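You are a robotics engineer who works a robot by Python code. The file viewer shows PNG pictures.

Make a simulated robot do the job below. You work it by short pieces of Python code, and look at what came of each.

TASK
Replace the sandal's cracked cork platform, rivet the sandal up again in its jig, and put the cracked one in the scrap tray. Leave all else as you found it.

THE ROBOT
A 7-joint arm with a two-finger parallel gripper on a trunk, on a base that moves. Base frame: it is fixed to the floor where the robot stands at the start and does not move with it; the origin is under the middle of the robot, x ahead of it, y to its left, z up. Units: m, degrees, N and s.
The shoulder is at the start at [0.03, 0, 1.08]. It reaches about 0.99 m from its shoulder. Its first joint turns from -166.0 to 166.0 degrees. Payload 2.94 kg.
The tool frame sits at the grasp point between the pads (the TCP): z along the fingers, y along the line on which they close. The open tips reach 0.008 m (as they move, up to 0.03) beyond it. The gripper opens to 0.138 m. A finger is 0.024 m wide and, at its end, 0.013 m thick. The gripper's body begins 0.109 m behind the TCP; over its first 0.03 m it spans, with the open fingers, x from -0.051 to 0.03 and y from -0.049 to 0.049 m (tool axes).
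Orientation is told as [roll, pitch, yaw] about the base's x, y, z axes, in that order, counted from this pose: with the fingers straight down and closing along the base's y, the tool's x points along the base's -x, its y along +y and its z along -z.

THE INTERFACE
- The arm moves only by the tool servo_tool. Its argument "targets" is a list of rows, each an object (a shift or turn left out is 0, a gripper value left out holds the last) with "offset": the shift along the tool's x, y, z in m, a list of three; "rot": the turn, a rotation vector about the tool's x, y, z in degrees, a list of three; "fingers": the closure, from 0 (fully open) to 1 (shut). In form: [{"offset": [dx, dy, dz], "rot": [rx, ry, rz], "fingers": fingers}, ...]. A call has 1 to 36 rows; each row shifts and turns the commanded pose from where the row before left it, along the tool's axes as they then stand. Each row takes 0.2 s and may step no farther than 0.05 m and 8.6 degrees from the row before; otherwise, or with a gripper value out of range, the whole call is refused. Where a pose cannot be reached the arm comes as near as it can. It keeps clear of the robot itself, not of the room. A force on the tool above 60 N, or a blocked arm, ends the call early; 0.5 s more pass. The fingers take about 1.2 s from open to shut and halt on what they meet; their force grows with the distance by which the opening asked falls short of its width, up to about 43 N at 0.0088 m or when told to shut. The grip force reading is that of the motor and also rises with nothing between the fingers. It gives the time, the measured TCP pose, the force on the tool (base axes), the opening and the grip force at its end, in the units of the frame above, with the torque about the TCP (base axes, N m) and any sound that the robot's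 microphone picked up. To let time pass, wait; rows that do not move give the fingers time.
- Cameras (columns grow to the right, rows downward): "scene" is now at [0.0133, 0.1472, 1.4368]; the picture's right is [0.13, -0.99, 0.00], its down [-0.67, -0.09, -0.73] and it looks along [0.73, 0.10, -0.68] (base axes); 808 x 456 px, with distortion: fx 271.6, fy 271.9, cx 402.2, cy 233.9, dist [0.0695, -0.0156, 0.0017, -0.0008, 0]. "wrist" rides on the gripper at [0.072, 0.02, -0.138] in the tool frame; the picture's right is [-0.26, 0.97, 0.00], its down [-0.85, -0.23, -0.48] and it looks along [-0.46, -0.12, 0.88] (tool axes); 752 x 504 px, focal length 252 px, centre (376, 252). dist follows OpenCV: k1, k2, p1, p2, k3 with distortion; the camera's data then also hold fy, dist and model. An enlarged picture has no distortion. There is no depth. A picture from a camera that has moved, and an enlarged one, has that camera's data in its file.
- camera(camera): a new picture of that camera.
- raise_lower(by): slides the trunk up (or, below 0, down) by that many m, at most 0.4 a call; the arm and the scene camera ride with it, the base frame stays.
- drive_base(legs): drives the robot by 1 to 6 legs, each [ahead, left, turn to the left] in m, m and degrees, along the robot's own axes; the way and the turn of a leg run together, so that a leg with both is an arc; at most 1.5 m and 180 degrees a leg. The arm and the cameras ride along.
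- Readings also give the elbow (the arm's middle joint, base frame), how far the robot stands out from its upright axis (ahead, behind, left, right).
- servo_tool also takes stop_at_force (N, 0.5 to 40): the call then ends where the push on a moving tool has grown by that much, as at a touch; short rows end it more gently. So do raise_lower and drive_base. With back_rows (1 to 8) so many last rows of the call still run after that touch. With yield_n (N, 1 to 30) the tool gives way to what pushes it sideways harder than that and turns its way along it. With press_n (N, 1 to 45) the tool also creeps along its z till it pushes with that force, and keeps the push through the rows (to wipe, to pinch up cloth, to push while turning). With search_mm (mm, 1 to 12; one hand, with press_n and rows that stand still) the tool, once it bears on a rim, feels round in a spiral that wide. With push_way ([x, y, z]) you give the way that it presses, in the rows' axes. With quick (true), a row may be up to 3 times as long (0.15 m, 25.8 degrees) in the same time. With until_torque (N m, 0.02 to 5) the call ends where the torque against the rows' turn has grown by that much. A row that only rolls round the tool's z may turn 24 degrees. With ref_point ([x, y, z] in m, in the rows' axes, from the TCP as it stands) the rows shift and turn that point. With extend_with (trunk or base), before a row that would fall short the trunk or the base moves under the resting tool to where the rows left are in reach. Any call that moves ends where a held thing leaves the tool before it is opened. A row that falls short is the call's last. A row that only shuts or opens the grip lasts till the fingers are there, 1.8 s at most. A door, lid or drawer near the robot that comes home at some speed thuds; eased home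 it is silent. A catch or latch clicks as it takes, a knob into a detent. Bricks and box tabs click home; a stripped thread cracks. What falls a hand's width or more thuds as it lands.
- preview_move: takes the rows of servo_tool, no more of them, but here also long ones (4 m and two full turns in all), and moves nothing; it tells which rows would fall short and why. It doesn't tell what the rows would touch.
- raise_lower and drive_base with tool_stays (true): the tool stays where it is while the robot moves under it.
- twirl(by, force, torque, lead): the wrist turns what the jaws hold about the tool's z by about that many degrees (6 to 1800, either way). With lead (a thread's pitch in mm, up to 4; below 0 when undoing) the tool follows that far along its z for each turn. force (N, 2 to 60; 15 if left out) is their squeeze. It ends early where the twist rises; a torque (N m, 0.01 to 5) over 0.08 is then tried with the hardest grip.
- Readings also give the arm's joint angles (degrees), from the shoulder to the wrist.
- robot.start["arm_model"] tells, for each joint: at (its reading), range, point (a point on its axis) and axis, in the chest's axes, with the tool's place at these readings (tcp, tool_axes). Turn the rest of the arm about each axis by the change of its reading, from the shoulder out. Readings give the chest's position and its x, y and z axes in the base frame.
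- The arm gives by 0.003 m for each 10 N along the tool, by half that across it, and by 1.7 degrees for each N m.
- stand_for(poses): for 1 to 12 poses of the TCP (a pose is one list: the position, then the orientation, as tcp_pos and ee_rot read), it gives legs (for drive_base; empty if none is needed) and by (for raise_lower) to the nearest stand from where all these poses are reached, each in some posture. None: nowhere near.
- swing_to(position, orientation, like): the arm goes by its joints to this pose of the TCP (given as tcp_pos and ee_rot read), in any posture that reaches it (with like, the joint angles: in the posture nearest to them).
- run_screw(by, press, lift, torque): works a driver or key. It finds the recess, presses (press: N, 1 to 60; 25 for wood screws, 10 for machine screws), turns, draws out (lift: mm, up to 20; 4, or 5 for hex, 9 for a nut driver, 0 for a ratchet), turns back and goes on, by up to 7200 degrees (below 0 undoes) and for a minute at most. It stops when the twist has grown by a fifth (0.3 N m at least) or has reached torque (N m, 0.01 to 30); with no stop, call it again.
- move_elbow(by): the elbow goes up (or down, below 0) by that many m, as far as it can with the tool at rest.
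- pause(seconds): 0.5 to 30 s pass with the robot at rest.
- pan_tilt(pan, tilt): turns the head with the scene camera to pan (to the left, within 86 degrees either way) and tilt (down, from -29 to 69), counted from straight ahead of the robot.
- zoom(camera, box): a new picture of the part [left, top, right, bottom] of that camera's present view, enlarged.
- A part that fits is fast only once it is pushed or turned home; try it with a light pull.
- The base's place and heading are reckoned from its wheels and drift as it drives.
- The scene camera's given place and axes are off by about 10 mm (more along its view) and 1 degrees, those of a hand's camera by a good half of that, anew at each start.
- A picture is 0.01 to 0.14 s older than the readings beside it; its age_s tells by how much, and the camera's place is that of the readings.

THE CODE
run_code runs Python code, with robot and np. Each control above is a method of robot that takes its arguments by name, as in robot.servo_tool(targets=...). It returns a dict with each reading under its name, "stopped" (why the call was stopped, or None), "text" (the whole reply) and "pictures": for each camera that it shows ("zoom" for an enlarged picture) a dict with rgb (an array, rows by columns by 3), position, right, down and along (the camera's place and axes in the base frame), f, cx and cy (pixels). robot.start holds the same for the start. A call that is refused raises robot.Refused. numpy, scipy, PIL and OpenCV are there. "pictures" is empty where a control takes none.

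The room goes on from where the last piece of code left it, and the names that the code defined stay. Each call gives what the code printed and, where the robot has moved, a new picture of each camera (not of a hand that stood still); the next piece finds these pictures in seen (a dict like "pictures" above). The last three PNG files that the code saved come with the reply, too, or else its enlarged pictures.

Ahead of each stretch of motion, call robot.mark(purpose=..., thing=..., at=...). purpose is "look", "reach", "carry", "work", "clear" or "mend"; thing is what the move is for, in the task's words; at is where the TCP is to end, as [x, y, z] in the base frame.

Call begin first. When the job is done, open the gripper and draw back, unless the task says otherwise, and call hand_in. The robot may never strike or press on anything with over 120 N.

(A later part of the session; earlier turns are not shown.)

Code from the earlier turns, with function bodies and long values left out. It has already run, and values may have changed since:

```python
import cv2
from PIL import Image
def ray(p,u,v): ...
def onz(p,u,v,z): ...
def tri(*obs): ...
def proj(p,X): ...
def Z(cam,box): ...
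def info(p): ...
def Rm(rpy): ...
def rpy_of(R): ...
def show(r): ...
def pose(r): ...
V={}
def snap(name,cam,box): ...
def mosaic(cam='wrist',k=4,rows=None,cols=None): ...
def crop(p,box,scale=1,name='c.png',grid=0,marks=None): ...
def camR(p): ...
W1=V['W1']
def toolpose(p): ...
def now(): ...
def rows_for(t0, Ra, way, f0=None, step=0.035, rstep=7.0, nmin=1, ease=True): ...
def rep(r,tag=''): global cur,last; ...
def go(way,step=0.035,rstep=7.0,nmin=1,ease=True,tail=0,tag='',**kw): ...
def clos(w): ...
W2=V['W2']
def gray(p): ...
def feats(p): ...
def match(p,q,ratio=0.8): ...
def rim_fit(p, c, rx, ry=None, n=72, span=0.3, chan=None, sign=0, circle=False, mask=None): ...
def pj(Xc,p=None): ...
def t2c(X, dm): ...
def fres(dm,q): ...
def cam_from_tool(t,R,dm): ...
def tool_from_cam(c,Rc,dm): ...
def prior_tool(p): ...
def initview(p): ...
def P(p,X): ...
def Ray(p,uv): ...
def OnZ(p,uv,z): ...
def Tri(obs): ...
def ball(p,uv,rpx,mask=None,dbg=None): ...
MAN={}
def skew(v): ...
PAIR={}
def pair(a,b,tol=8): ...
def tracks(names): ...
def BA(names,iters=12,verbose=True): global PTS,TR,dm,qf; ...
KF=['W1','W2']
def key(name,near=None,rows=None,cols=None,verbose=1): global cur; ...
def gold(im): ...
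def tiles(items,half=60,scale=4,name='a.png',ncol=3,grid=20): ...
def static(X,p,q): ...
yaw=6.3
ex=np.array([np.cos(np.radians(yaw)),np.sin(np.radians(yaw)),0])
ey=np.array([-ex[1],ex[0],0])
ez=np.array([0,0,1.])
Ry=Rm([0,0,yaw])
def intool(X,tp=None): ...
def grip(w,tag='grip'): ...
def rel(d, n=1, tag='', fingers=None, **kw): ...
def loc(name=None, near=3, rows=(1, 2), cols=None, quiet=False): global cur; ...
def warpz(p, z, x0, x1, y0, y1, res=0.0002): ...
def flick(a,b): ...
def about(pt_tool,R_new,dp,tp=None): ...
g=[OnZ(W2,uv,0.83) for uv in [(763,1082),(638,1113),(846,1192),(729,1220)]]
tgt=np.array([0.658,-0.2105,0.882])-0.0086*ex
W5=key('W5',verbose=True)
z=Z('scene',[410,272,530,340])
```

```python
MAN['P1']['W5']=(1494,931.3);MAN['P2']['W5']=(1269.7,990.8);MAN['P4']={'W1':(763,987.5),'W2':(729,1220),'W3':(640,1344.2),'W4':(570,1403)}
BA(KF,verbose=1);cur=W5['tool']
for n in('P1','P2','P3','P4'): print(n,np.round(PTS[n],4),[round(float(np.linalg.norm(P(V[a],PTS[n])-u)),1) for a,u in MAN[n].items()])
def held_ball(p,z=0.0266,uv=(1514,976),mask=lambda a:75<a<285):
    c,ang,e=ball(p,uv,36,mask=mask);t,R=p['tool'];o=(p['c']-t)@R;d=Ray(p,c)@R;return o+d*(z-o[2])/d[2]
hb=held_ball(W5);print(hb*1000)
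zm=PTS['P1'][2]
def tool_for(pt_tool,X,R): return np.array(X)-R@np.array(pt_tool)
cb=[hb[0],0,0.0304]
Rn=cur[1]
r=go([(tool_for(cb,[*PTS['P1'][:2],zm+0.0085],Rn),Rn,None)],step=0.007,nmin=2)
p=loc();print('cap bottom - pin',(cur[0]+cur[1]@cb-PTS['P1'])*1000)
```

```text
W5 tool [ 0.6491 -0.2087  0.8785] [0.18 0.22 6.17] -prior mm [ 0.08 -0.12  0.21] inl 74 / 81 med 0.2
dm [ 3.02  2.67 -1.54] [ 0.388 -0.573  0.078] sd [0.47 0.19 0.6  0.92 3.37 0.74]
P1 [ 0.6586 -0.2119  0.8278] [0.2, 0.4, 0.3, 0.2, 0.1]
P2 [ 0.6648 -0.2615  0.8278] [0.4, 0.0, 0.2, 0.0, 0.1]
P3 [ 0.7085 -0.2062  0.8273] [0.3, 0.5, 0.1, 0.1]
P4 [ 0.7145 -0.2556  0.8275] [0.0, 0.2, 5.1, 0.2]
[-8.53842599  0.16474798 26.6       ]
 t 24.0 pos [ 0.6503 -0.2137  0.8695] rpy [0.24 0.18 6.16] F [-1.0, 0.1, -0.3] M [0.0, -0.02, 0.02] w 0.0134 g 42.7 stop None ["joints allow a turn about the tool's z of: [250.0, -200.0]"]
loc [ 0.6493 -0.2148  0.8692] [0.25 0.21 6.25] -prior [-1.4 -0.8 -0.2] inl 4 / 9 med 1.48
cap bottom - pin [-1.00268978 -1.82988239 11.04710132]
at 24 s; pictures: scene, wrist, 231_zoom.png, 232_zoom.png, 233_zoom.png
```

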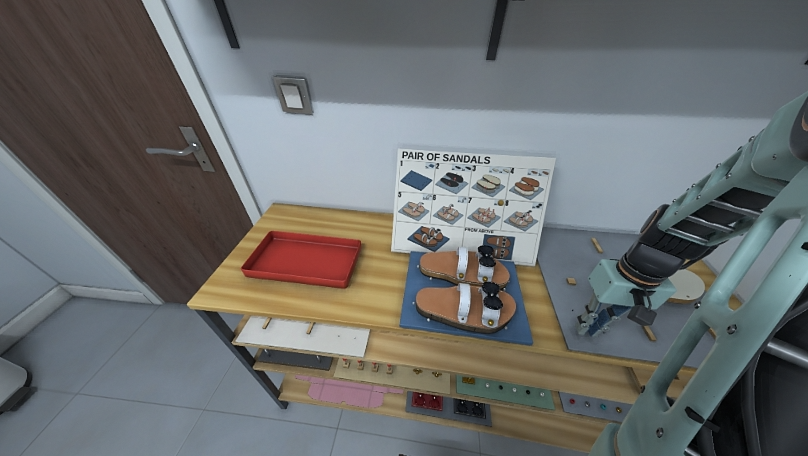

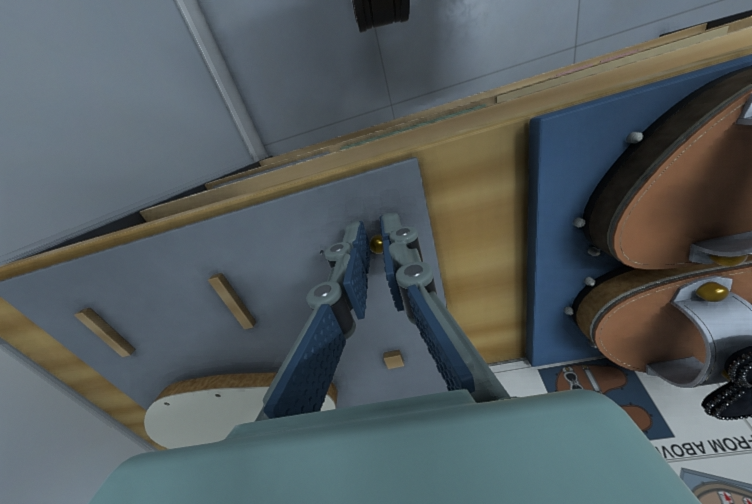

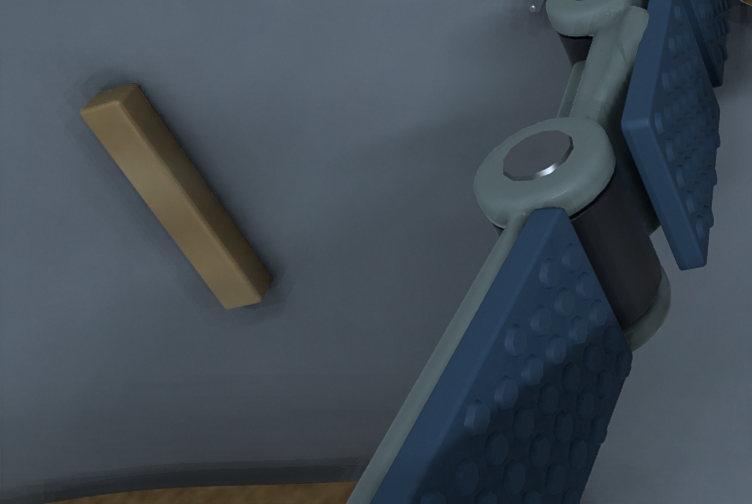

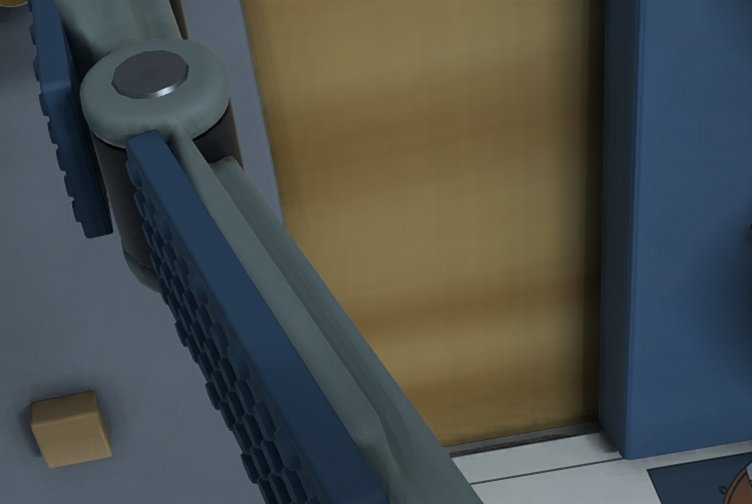

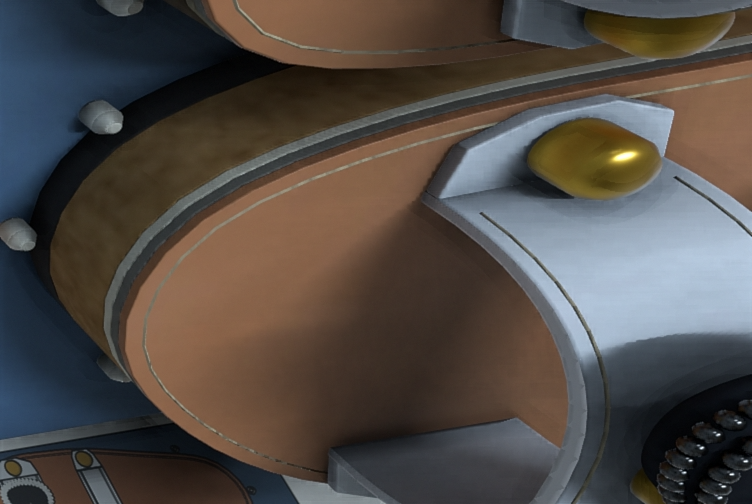

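```python
MAN['P4'].pop('W3')
W6=key('W6',near=5,verbose=3)
print({k:len(v) for k,v in PAIR.items()})
print('cap bottom - pin',(cur[0]+cur[1]@cb-PTS['P1'])*1000)
T,X,oi,ov,e,names=TR
k=(ov==names.index('W6'))&(e<1)
crop(W6,[0,0,3008,2016],0.45,'a.png',200,marks=[(*P(W6,X[i]),(255,0,0) if len(T[i][1])==2 else (0,255,0)) for i in oi[k]])
tiles([(W6,P(W6,PTS[n]),[P(W6,PTS[n])]) for n in ('P1','P2','P3')],45,5,'b.png',3,10)
```

```text
W4 tool [0.5839 0.054  0.8977] [-0.11  0.14  6.26] -prior mm [-0.34  0.23  0.45] inl 318 / 347 med 0.19
W5 tool [ 0.6493 -0.2084  0.8787] [0.19 0.22 6.19] -prior mm [0.29 0.25 0.38] inl 365 / 424 med 0.17
W6 tool [ 0.6499 -0.2144  0.8691] [0.21 0.22 6.19] -prior mm [-0.71 -0.49 -0.32] inl 406 / 436 med 0.15
dm [ 3.24  2.6  -1.34] [ 0.372 -0.674  0.063] sd [0.44 0.17 0.59 0.87 3.14 0.7 ]
{('W1', 'W2'): 190, ('W2', 'W3'): 290, ('W1', 'W3'): 76, ('W3', 'W4'): 306, ('W2', 'W4'): 170, ('W1', 'W4'): 26, ('W4', 'W5'): 18, ('W3', 'W5'): 36, ('W2', 'W5'): 50, ('W1', 'W5'): 38, ('W5', 'W6'): 476, ('W4', 'W6'): 27, ('W3', 'W6'): 44, ('W2', 'W6'): 60, ('W1', 'W6'): 36}
cap bottom - pin [-0.62357555 -1.93354993 10.62182024]
at 24 s; pictures: a.png, b.png
```

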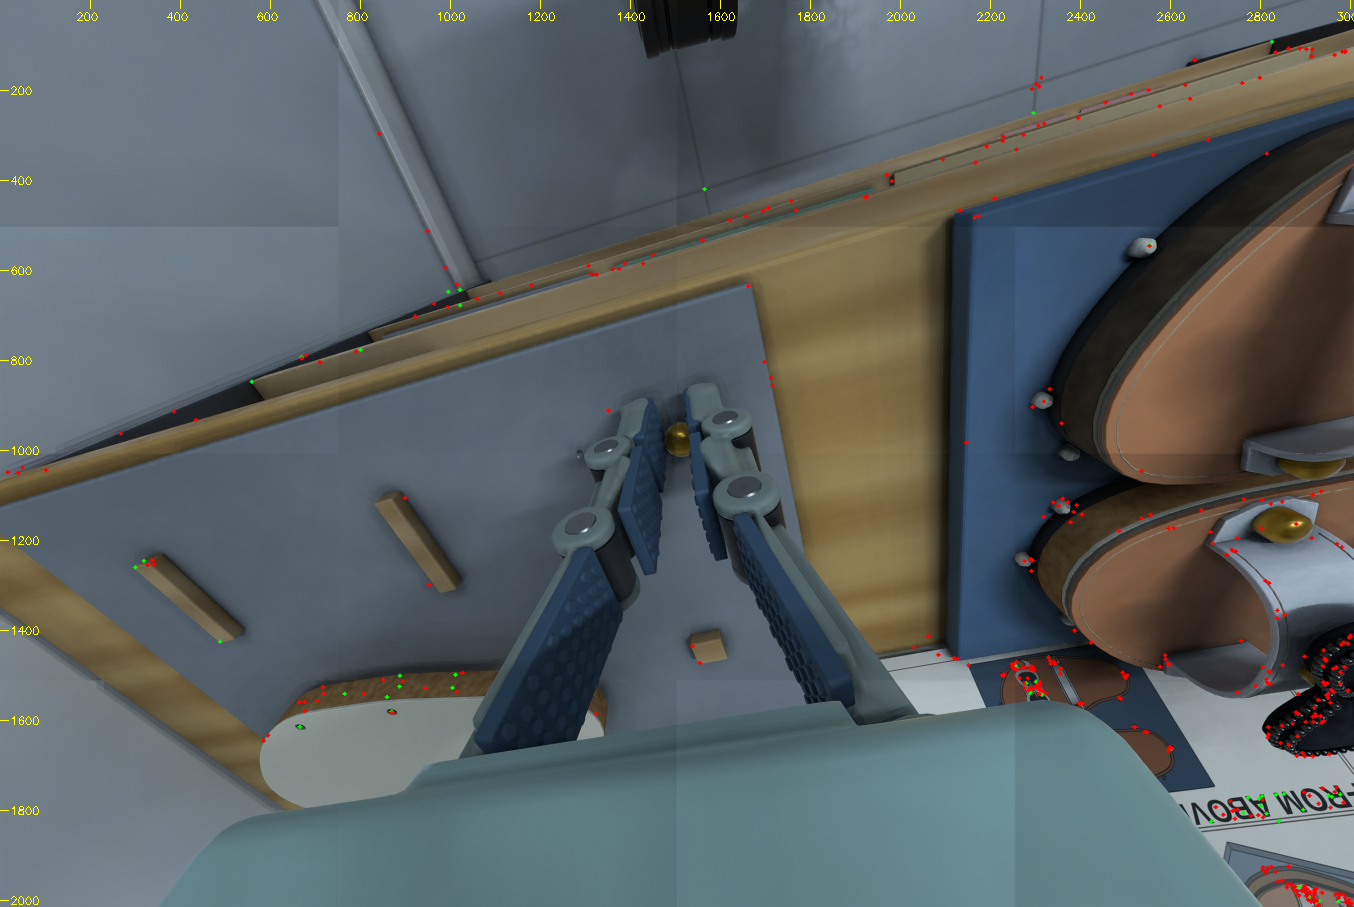

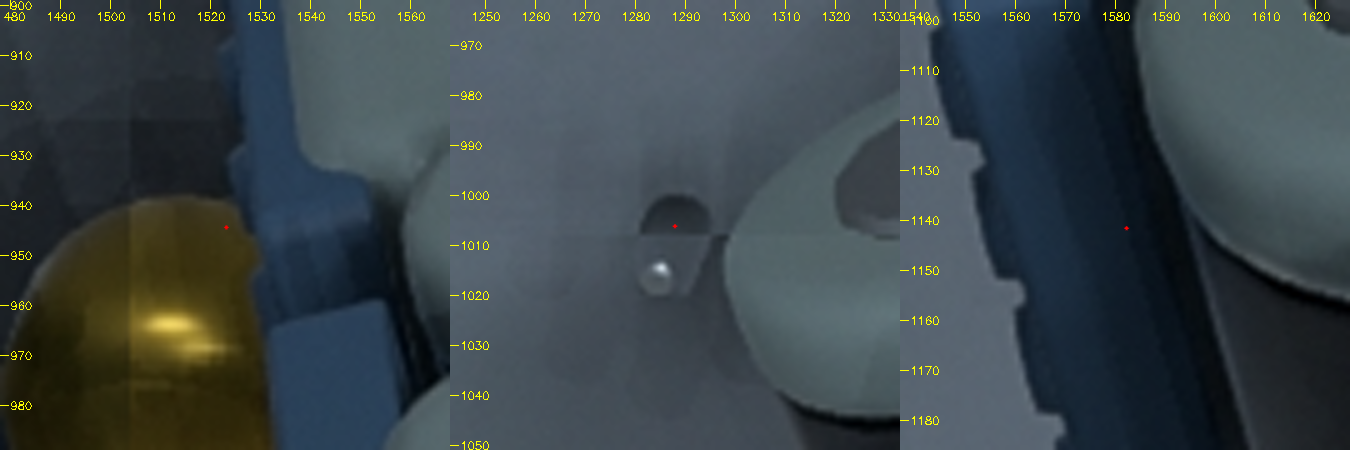

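```python
def err(pt,X): return cur[0]+cur[1]@np.array(pt)-np.array(X)
def steps(ds,tag='',**kw):   # base-frame steps, one row each
    r=robot.servo_tool(targets=[{'offset':(cur[1].T@np.array(d,float)).tolist()} for d in ds],**kw);rep(r,tag);return r
e0=err(cb,PTS['P1'])
r=steps([[-e0[0],-e0[1],-0.003],[0,0,0]])
p=loc(rows=(1,2,3));print(err(cb,PTS['P1'])*1000)
tiles([(p,P(p,PTS[n]),[P(p,PTS[n])]) for n in ('P1','P2')],45,5,'b.png',2,10)
```

```text
t 24.6 pos [ 0.651  -0.2128  0.8661] rpy [0.13 0.35 6.17] F [0.1, -0.5, 0.8] M [-0.02, -0.03, -0.02] w 0.0134 g 43.1 stop None ["joints allow a turn about the tool's z of: [250.0, -200.0]"]
loc [ 0.6516 -0.2128  0.8657] [0.2  0.33 6.19] -prior [ 0.1  0.3 -0.2] inl 161 / 195 med 0.25
[ 1.00051708 -0.33404925  7.23390959]
at 25 s; pictures: scene, wrist, b.png
```

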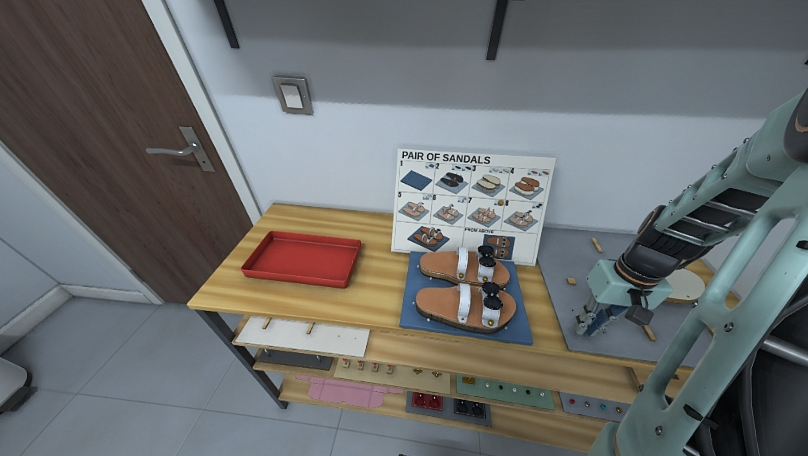

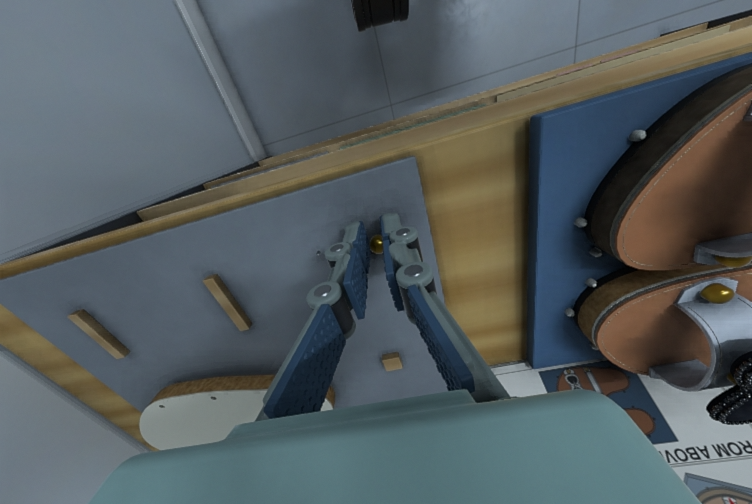

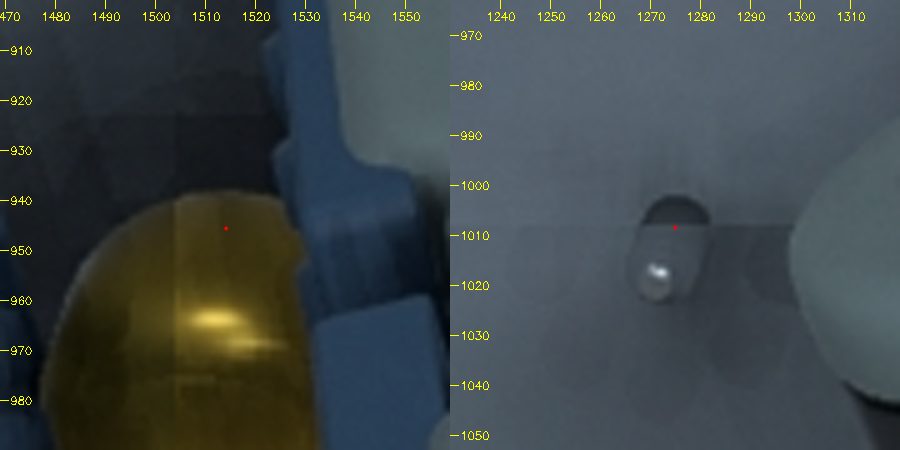

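```python
r=steps([[-0.0006,0.0002,-0.001]]+[[0,0,-0.0017]]*4,stop_at_force=3)
p=loc(rows=(1,2,3));print(err(cb,PTS['P1'])*1000, held_ball(p)*1000)
z=Z('scene',[565,310,605,340]);Image.fromarray(z['rgb']).save('b.png')
```

```text
t 25.9 pos [ 0.649  -0.2131  0.8577] rpy [0.11 0.24 6.19] F [-0.4, -0.1, -0.5] M [0.01, 0.0, 0.01] w 0.0134 g 42.4 stop None ["joints allow a turn about the tool's z of: [250.0, -200.0]"]
loc [ 0.6505 -0.2123  0.8583] [0.15 0.19 6.19] -prior [0.5 0.2 0.3] inl 113 / 151 med 0.48
[-0.0231116   0.17245571 -0.20247188] [-8.52725885  0.16954343 26.6       ]
at 26 s; pictures: scene, wrist, b.png
```

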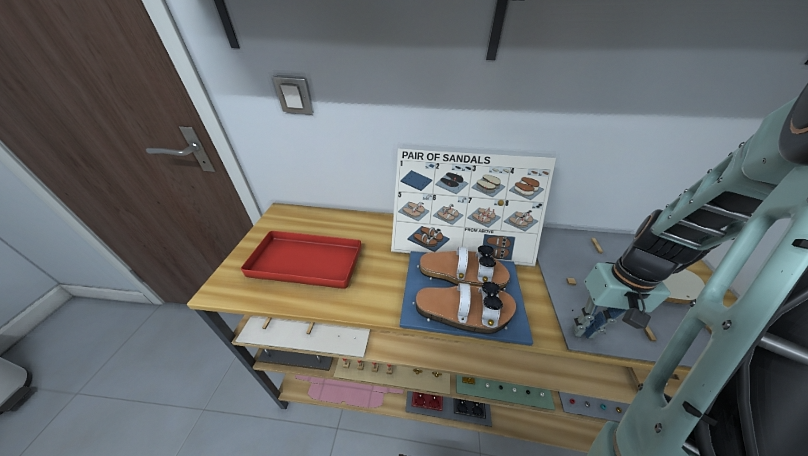

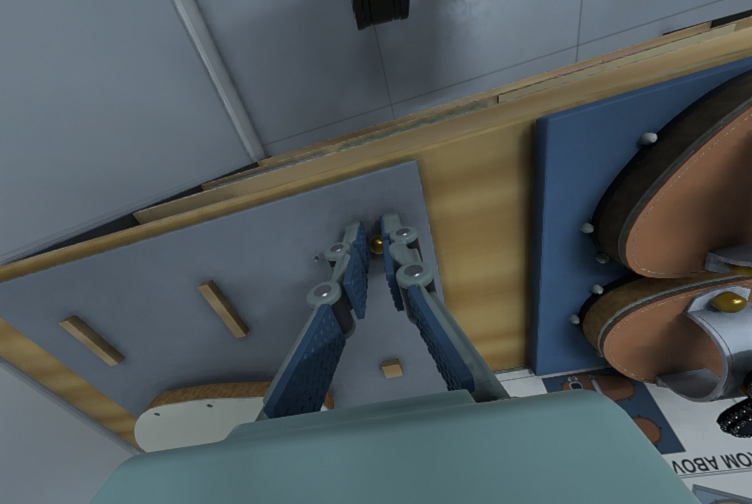

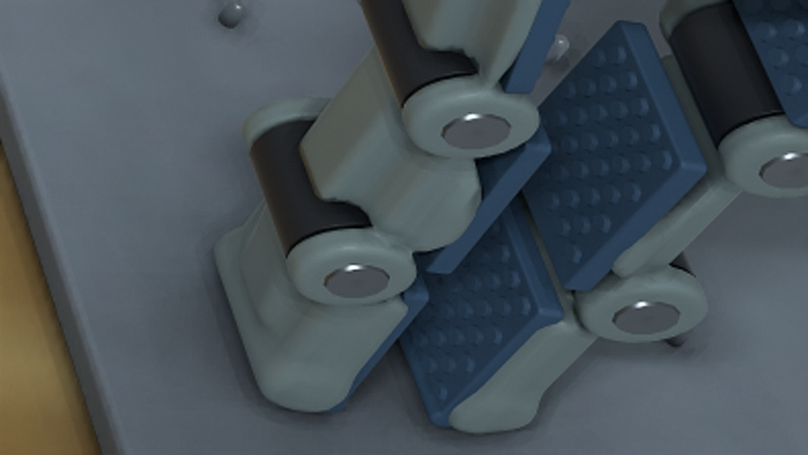

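```python
O=PTS['A'].copy();O[2]=0
def J(X): 
    d=np.array(X)-O;return np.stack([d@ex,d@ey,d[...,2]],-1)   # jig axes, from cap A
def JI(a,b,z): return O+a*ex+b*ey+z*ez
print({n:np.round(J(PTS[n])*1000,1) for n in PTS})
T,X,oi,ov,e,names=TR
Jx=J(X);k=(Jx[:,2]>0.885)&(Jx[:,2]<0.93)&(Jx[:,0]<0.1)&(Jx[:,0]>-0.01)&(abs(Jx[:,1]+0.06)<0.04)
print(np.round(Jx[k]*1000,1))
def warpj(p,z,a0,a1,b0,b1,res=0.0002,grid=0.01,marks=None):
    A,B=np.meshgrid(np.arange(a1,a0,-res),np.arange(b1,b0,-res),indexing='ij')
    Xw=O+A[...,None]*ex+B[...,None]*ey+z*ez;uv=P(p,Xw).astype(np.float32)-0.5
    im=cv2.remap(p['rgb'],uv[...,0],uv[...,1],cv2.INTER_CUBIC)
    if grid:
        for a in np.arange(np.ceil(a0/grid),a1/grid)*grid:
            y=int(round((a1-a)/res));cv2.line(im,(0,y),(8,y),(255,255,0),1);cv2.putText(im,'%d'%round(a*1000),(10,y+4),0,0.36,(255,255,0),1)
        for b in np.arange(np.ceil(b0/grid),b1/grid)*grid:
            x=int(round((b1-b)/res));cv2.line(im,(x,0),(x,8),(255,255,0),1);cv2.putText(im,'%d'%round(b*1000),(x-10,20),0,0.36,(255,255,0),1)
    for m in marks if marks is not None else []:
        cv2.circle(im,(int(round((b1-m[1])/res*16)),int(round((a1-m[0])/res*16))),24,(255,0,0),-1,cv2.LINE_AA,4)
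    return im
Image.fromarray(np.hstack([warpj(W1,0.908,-0.02,0.13,-0.1,0.02),warpj(W1,0.8702,-0.02,0.13,-0.1,0.02)])).save('a.png')
crop(W5,[2200,200,3008,1700],0.8,'b.png',100)
```

```text
{'A': array([  0. ,   0. , 870.7]), 'B': array([ -1.9, -60. , 870.5]), 'E': array([1.209e+02, 4.000e-01, 8.704e+02]), 'Afl': array([  7.5, -10.5, 866.6]), 'Aor': array([ -7.9,   6.1, 867.1]), 'Bfl': array([  5.5, -77.1, 867.1]), 'Bap': array([ -9.9, -53. , 867.4]), 'Bl': array([ -4.7, -75.4, 866.5]), 'P1': array([  38. , -272.4,  828. ]), 'P2': array([  38.7, -322.4,  828.1]), 'P3': array([  88.2, -272.2,  827.6]), 'P4': array([  88.7, -321.9,  827.9])}
[[ 13.8 -75.7 910.1]
 [ 18.4 -73.1 919. ]
 [ 14.6 -73.2 913.4]
 [ 10.3 -72.3 908.3]
 [  5.1 -68.7 922.6]
 [ 12.9 -69.6 898.1]
 [  4.5 -59.1 920.7]]
at 26 s; pictures: a.png, b.png
```

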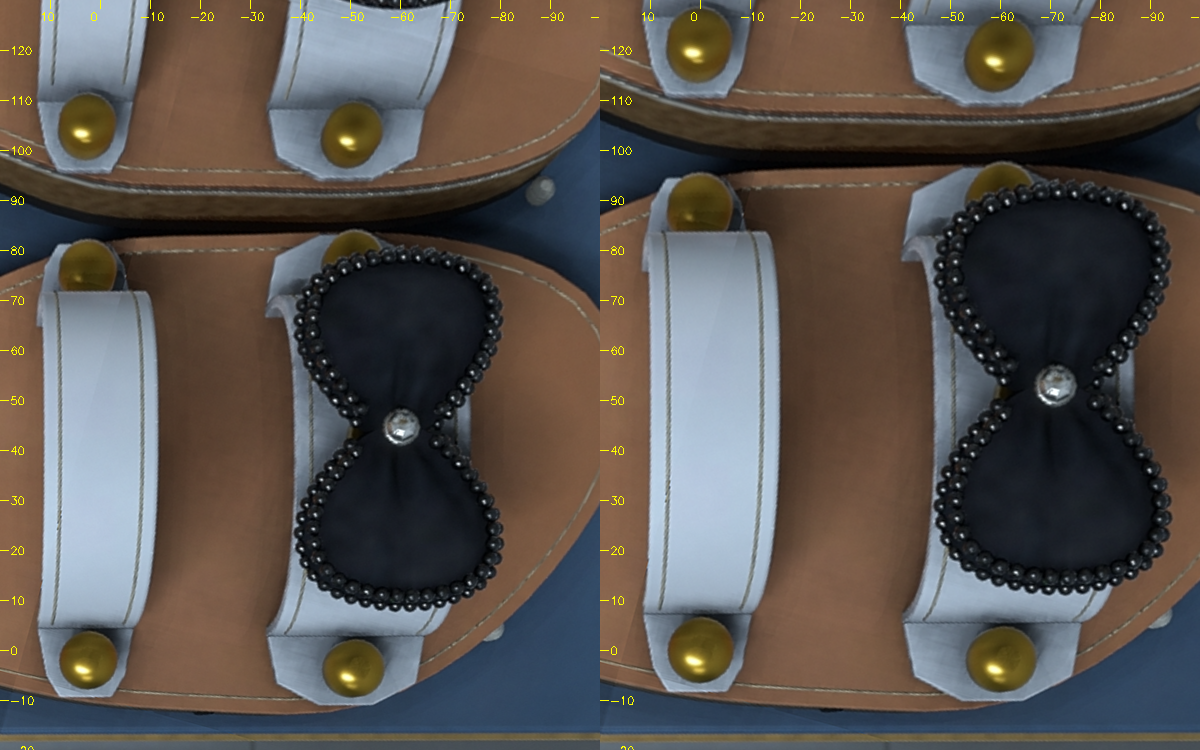

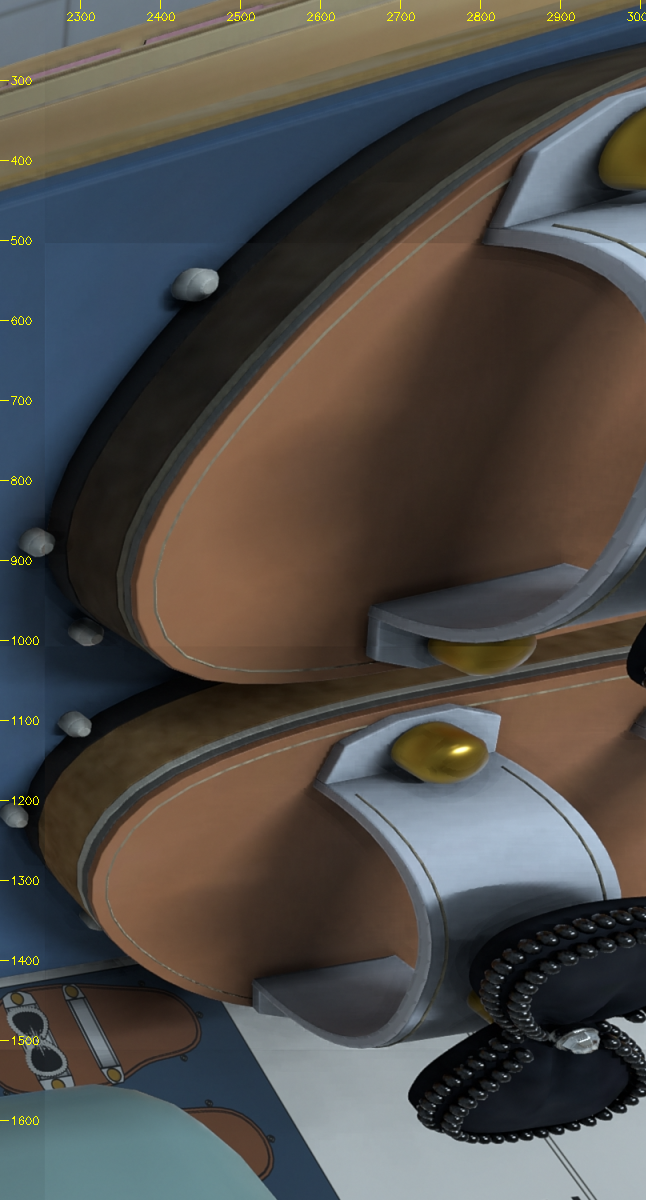

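```python
robot.mark(purpose='clear',thing='rivet cap parked on its pin',at=(cur[0]+[0,0,0.02]).tolist())
t0=cur[0].copy();Rc_=cur[1]
grip(0.026,'open');cur=(t0,Rc_)
Bp=PTS['B']+np.array([-0.0005,-0.0006,0])
pre=Bp-0.0088*ex;pre[2]=0.912
robot.mark(purpose='reach',thing='near rivet cap of the toe strap',at=pre.tolist())
r=go([(t0+[0,0,0.025],Ry,None),(t0+[-0.02,0.03,0.075],Ry,None),([0.59,-0.09,0.945],Ry,None),(pre+[-0.004,-0.012,0.03],Ry,None),(pre+[-0.001,0,0.012],Ry,None),(pre,Ry,None)],step=0.03,tail=1)
p=key('W7');print('off target',(cur[0]-pre)*1000)
dbg=[];c,ang,e=ball(p,P(p,Bp),34,dbg=dbg);XB=OnZ(p,c,PTS['B'][2]);print(XB,intool(XB)*1000,J(XB)*1000)
crop(p,[1250,750,1950,1250],1.8,'a.png',50,marks=[P(p,PTS[n]) for n in PTS])
```

```text
open t 26.6 pos [ 0.6489 -0.2132  0.8577] rpy [0.12 0.23 6.18] F [0.2, 0.9, 0.3] M [-0.03, 0.01, 0.01] w 0.0262 g 0.2 stop None ['mean force: [0.19, 0.2, -0.3]', "joints allow a turn about the tool's z of: [250.0, -200.0]"]
 t 29.3 pos [ 0.5824 -0.0071  0.9136] rpy [-0.04  0.03  6.68] F [-0.1, -0.2, -0.2] M [0.02, -0.01, 0.03] w 0.0262 g 0.1 stop None ["joints allow a turn about the tool's z of: [170.0, -180.0]"]
W7 tool [ 0.5851 -0.0065  0.914 ] [0.03 0.03 6.67] -prior mm [ 1.   -0.    0.11] inl 323 / 376 med 0.25
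dm [ 3.2   2.59 -1.38] [ 0.371 -0.655  0.062] sd [0.43 0.17 0.58 0.86 3.04 0.7 ]
off target [-1.67740169 -0.23417835  2.0448518 ]
[ 0.59531548 -0.00515458  0.87053482] [-10.37613886   0.16363842  43.50422118] [ -2.59240259 -60.37827887 870.5348174 ]
at 29 s; pictures: scene, wrist, a.png
```

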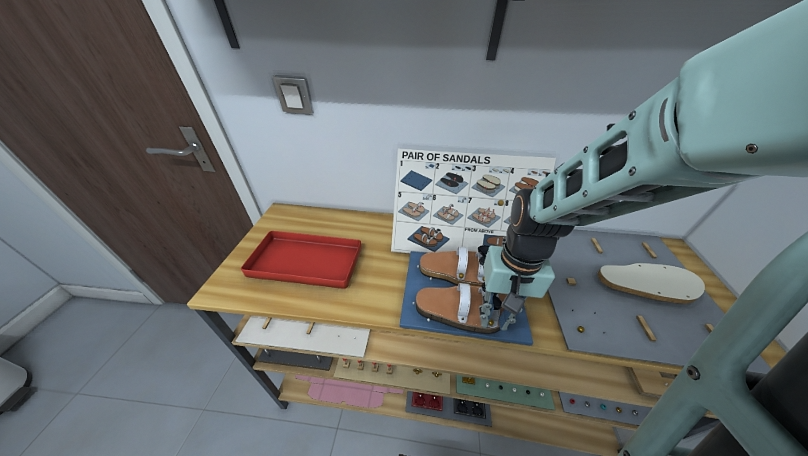

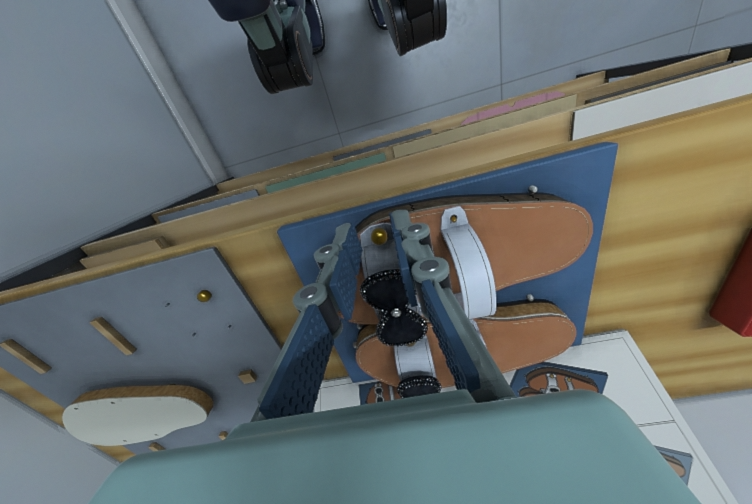

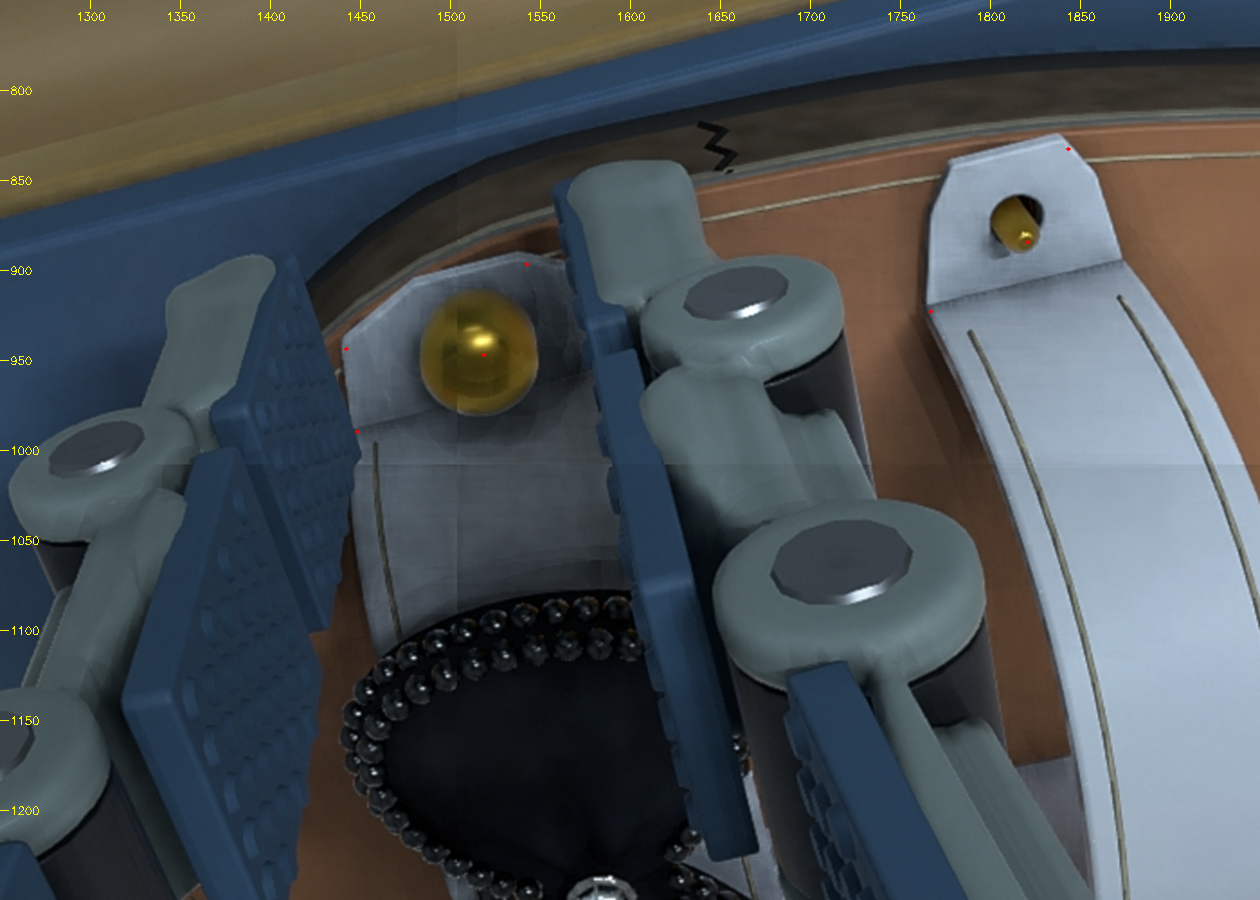

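```python
def sand_shift(p):
    pass
tg=XB-0.0078*ex;tg[2]=PTS['B'][2]+0.0262
Rn=cur[1]
r=go([([*tg[:2],tg[2]+0.008],Rn,clos(0.02)),(tg,Rn,clos(0.02))],step=0.005,ease=False,stop_at_force=3)
p=loc();c,ang,e=ball(p,P(p,XB),36);XB=OnZ(p,c,PTS['B'][2]);print(XB,intool(XB)*1000)
crop(p,[1300,780,1750,1130],2.5,'a.png',50,marks=[c])
```

```text
t 31.0 pos [ 0.589  -0.0066  0.8974] rpy [-0.04  0.    6.61] F [-0.3, -0.2, 0.0] M [0.01, 0.02, 0.02] w 0.02 g 0.1 stop stopped in row 4: the force on the tool changed by as much as was asked; the commanded pose now lies on the row's line, as far along as the tool got ["joints allow a turn about the tool's z of: [180.0, -230.0]", "stopped in row 4: the force on the tool changed by as much as was asked; the commanded pose now lies on the row's line, as far along as the tool got"]
loc [ 0.5886 -0.0066  0.8967] [0.05 0.02 6.64] -prior [-0.6  0.2 -0.3] inl 26 / 56 med 1.11
[ 0.59536434 -0.0050861   0.87053482] [-6.93943126  0.74340594 26.20111897]
at 31 s; pictures: scene, wrist, a.png
```

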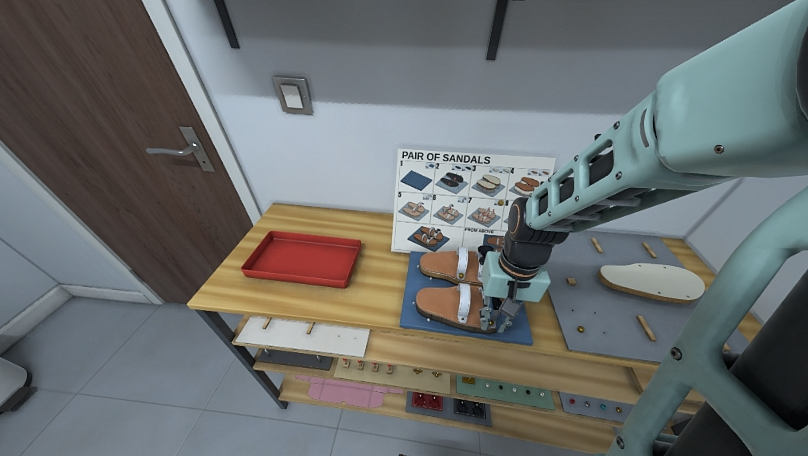

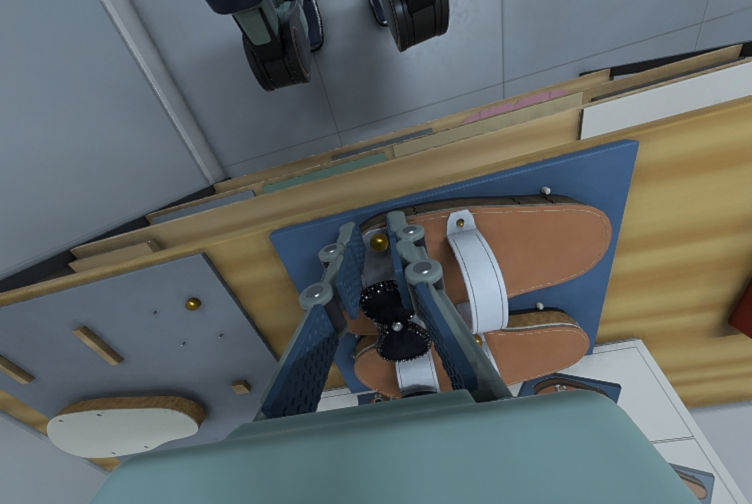

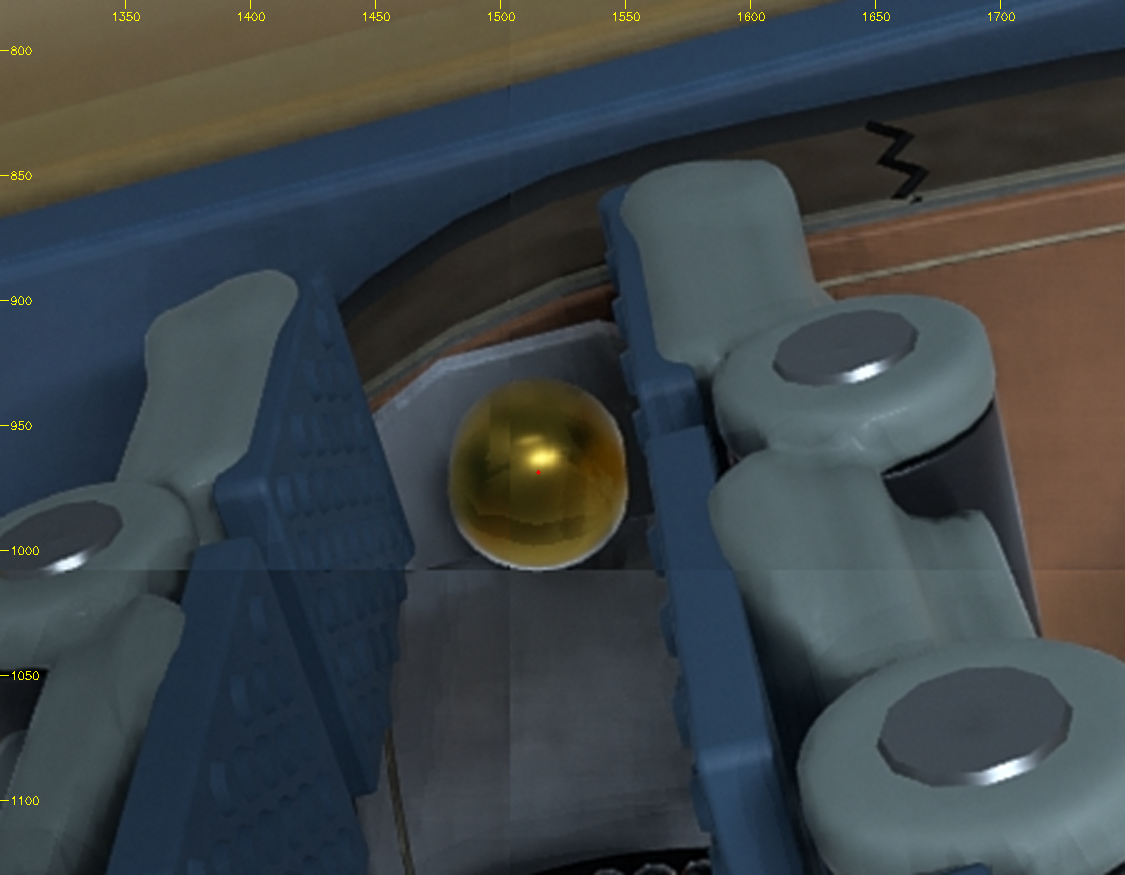

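```python
it=intool(XB)
r=robot.servo_tool(targets=[{'offset':[0,float(it[1])*0.8,0],'fingers':clos(0.003)},{'fingers':clos(0.003)}]);rep(r,'grip')
robot.mark(purpose='work',thing='lever the near rivet cap off the toe strap',at=(cur[0]+[0,0.004,0.001]).tolist())
r=robot.servo_tool(targets=[{'rot':[1.75,0,0]} for _ in range(4)],ref_point=[float(it[0]),0.012,0.027],press_n=6);rep(r,'pry')
z=Z('wrist',[330,200,420,275]);Image.fromarray(z['rgb']).save('a.png')
```

```text
grip t 32.0 pos [ 0.5884 -0.0053  0.8966] rpy [0.07 0.01 6.68] F [-1.9, -1.9, 2.0] M [-0.03, 0.05, -0.02] w 0.0131 g 41.2 stop None ["joints allow a turn about the tool's z of: [180.0, -230.0]"]
pry t 33.2 pos [ 0.5872 -0.0021  0.8961] rpy [-6.71 -0.39  6.32] F [-0.7, -2.7, 6.2] M [0.25, 0.01, -0.04] w 0.0133 g 42.6 stop None ["joints allow a turn about the tool's z of: [230.0, -200.0]"]
at 33 s; pictures: scene, wrist, a.png
```

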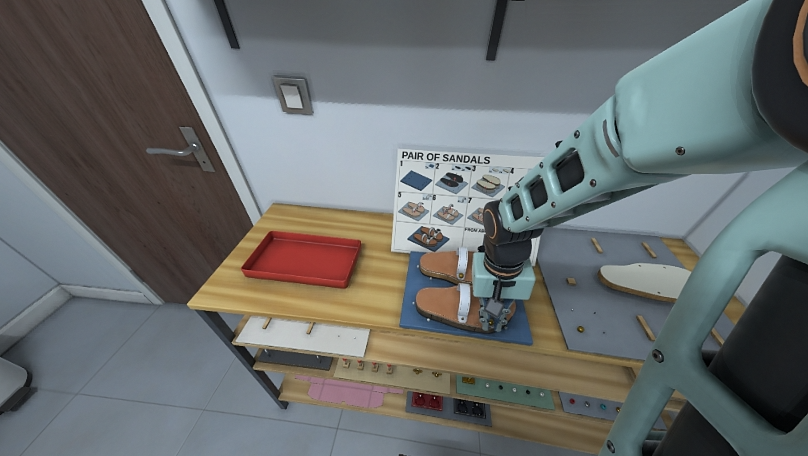

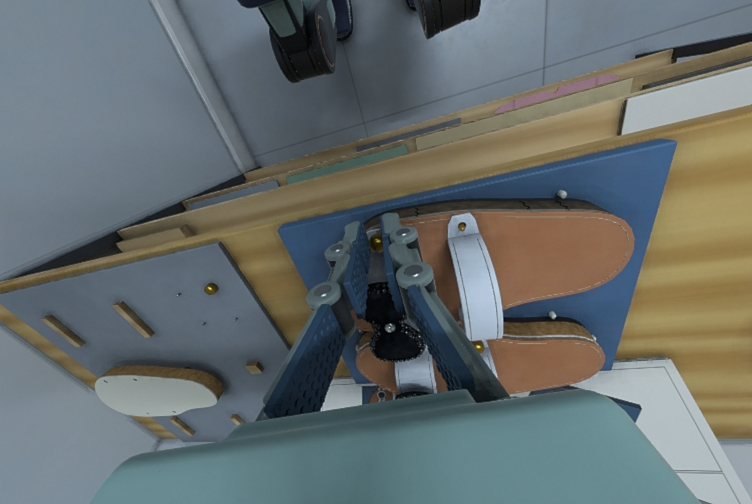

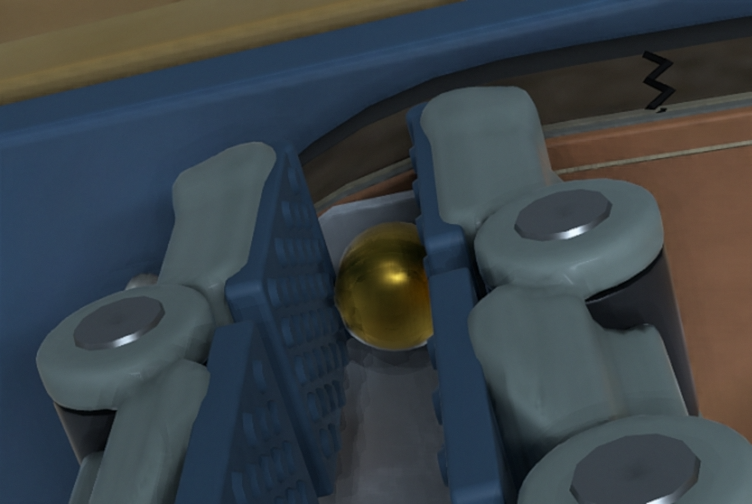

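```python
for k in range(2):
    r=robot.servo_tool(targets=[{'rot':[1.75,0,0]} for _ in range(2)],ref_point=[float(it[0]),0.012,0.027],press_n=6);rep(r,'pry')
    if 'pop' in r['text']: break
z=Z('wrist',[330,200,420,275]);Image.fromarray(z['rgb']).save('a.png')
```

```text
pry t 33.9 pos [5.880e-01 2.000e-04 8.982e-01] rpy [-10.43  -0.17   6.01] F [-0.3, -2.1, 6.5] M [-0.06, -0.01, -0.01] w 0.0134 g 42.2 stop None ["joints allow a turn about the tool's z of: [230.0, -240.0]", 'heard: pop']
at 34 s; pictures: scene, wrist, a.png
```

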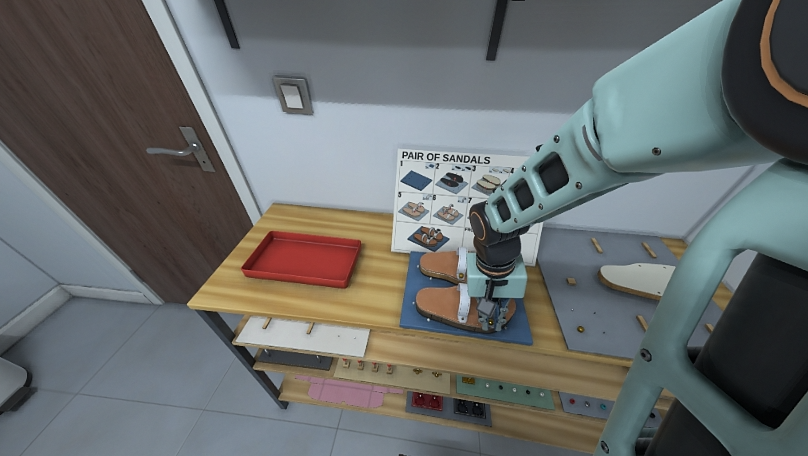

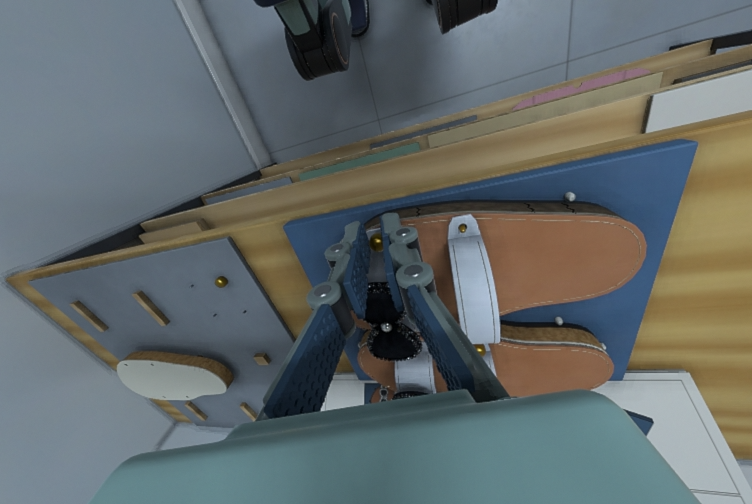

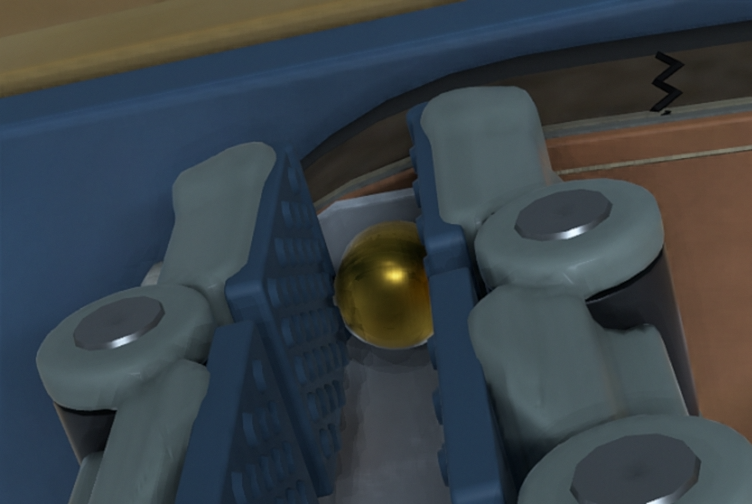

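```python
def liftoff(cp,dz=0.017):
    Rh=Rm([rpy_of(cur[1])[0]*0.35,0,yaw])
    r=go([(about(cp,Rh,[0,0,0.004]),Rh,None),(about(cp,Ry,[0,0,0.008]),Ry,None),(about(cp,Ry,[0,0,dz]),Ry,None)],step=0.006,rstep=4.5,ease=False,tag='lift')
    return r['wrist_force'][2]>-1.7 and r['grip_width']>0.012
cp=[-0.007,0,0.0268]
tgt=tool_for([cp[0],0,0.0304],PTS['P2']+[0,0,0.013],Ry)
robot.mark(purpose='carry',thing='near rivet cap of the toe strap, to a pin on the mat',at=tgt.tolist())
if liftoff(cp):
    r=go([(JI(-0.011,-0.075,0.922),Ry,None),(JI(-0.008,-0.14,0.925),Ry,None),(JI(0.022,-0.275,0.905),Ry,None),(tgt+[0,0.002,0.012],Ry,None),(tgt,Ry,None)],step=0.03,tail=1)
    p=key('W8');hb=held_ball(p,uv=(1510,967));cb=[hb[0],0,0.0304];print(hb*1000,err(cb,PTS['P2'])*1000)
    tiles([(p,P(p,PTS[n]),[P(p,PTS[n])]) for n in ('P1','P2','P4')],60,4,'b.png',3,10)
```

```text
lift t 35.2 pos [ 0.5883 -0.0043  0.9131] rpy [-0.12  0.33  6.67] F [0.2, -0.9, -0.6] M [0.02, 0.0, -0.01] w 0.0135 g 42.9 stop None ["joints allow a turn about the tool's z of: [180.0, -180.0]"]
 t 37.7 pos [ 0.6595 -0.2607  0.8694] rpy [-0.06 -0.24  6.68] F [0.5, 0.3, 0.2] M [0.02, -0.02, 0.01] w 0.0135 g 42.4 stop None ["joints allow a turn about the tool's z of: [260.0, -190.0]"]
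W8 tool [ 0.6604 -0.2604  0.8693] [ 0.   -0.31  6.64] -prior mm [-0.38  0.04  0.29] inl 290 / 304 med 0.16
dm [ 3.29  2.54 -1.32] [ 0.358 -0.694  0.052] sd [0.41 0.16 0.57 0.82 2.92 0.67]
[-7.02620729  0.08300299 26.6       ] [ 2.3694035   1.55885541 11.13375169]
at 38 s; pictures: scene, wrist, b.png
```

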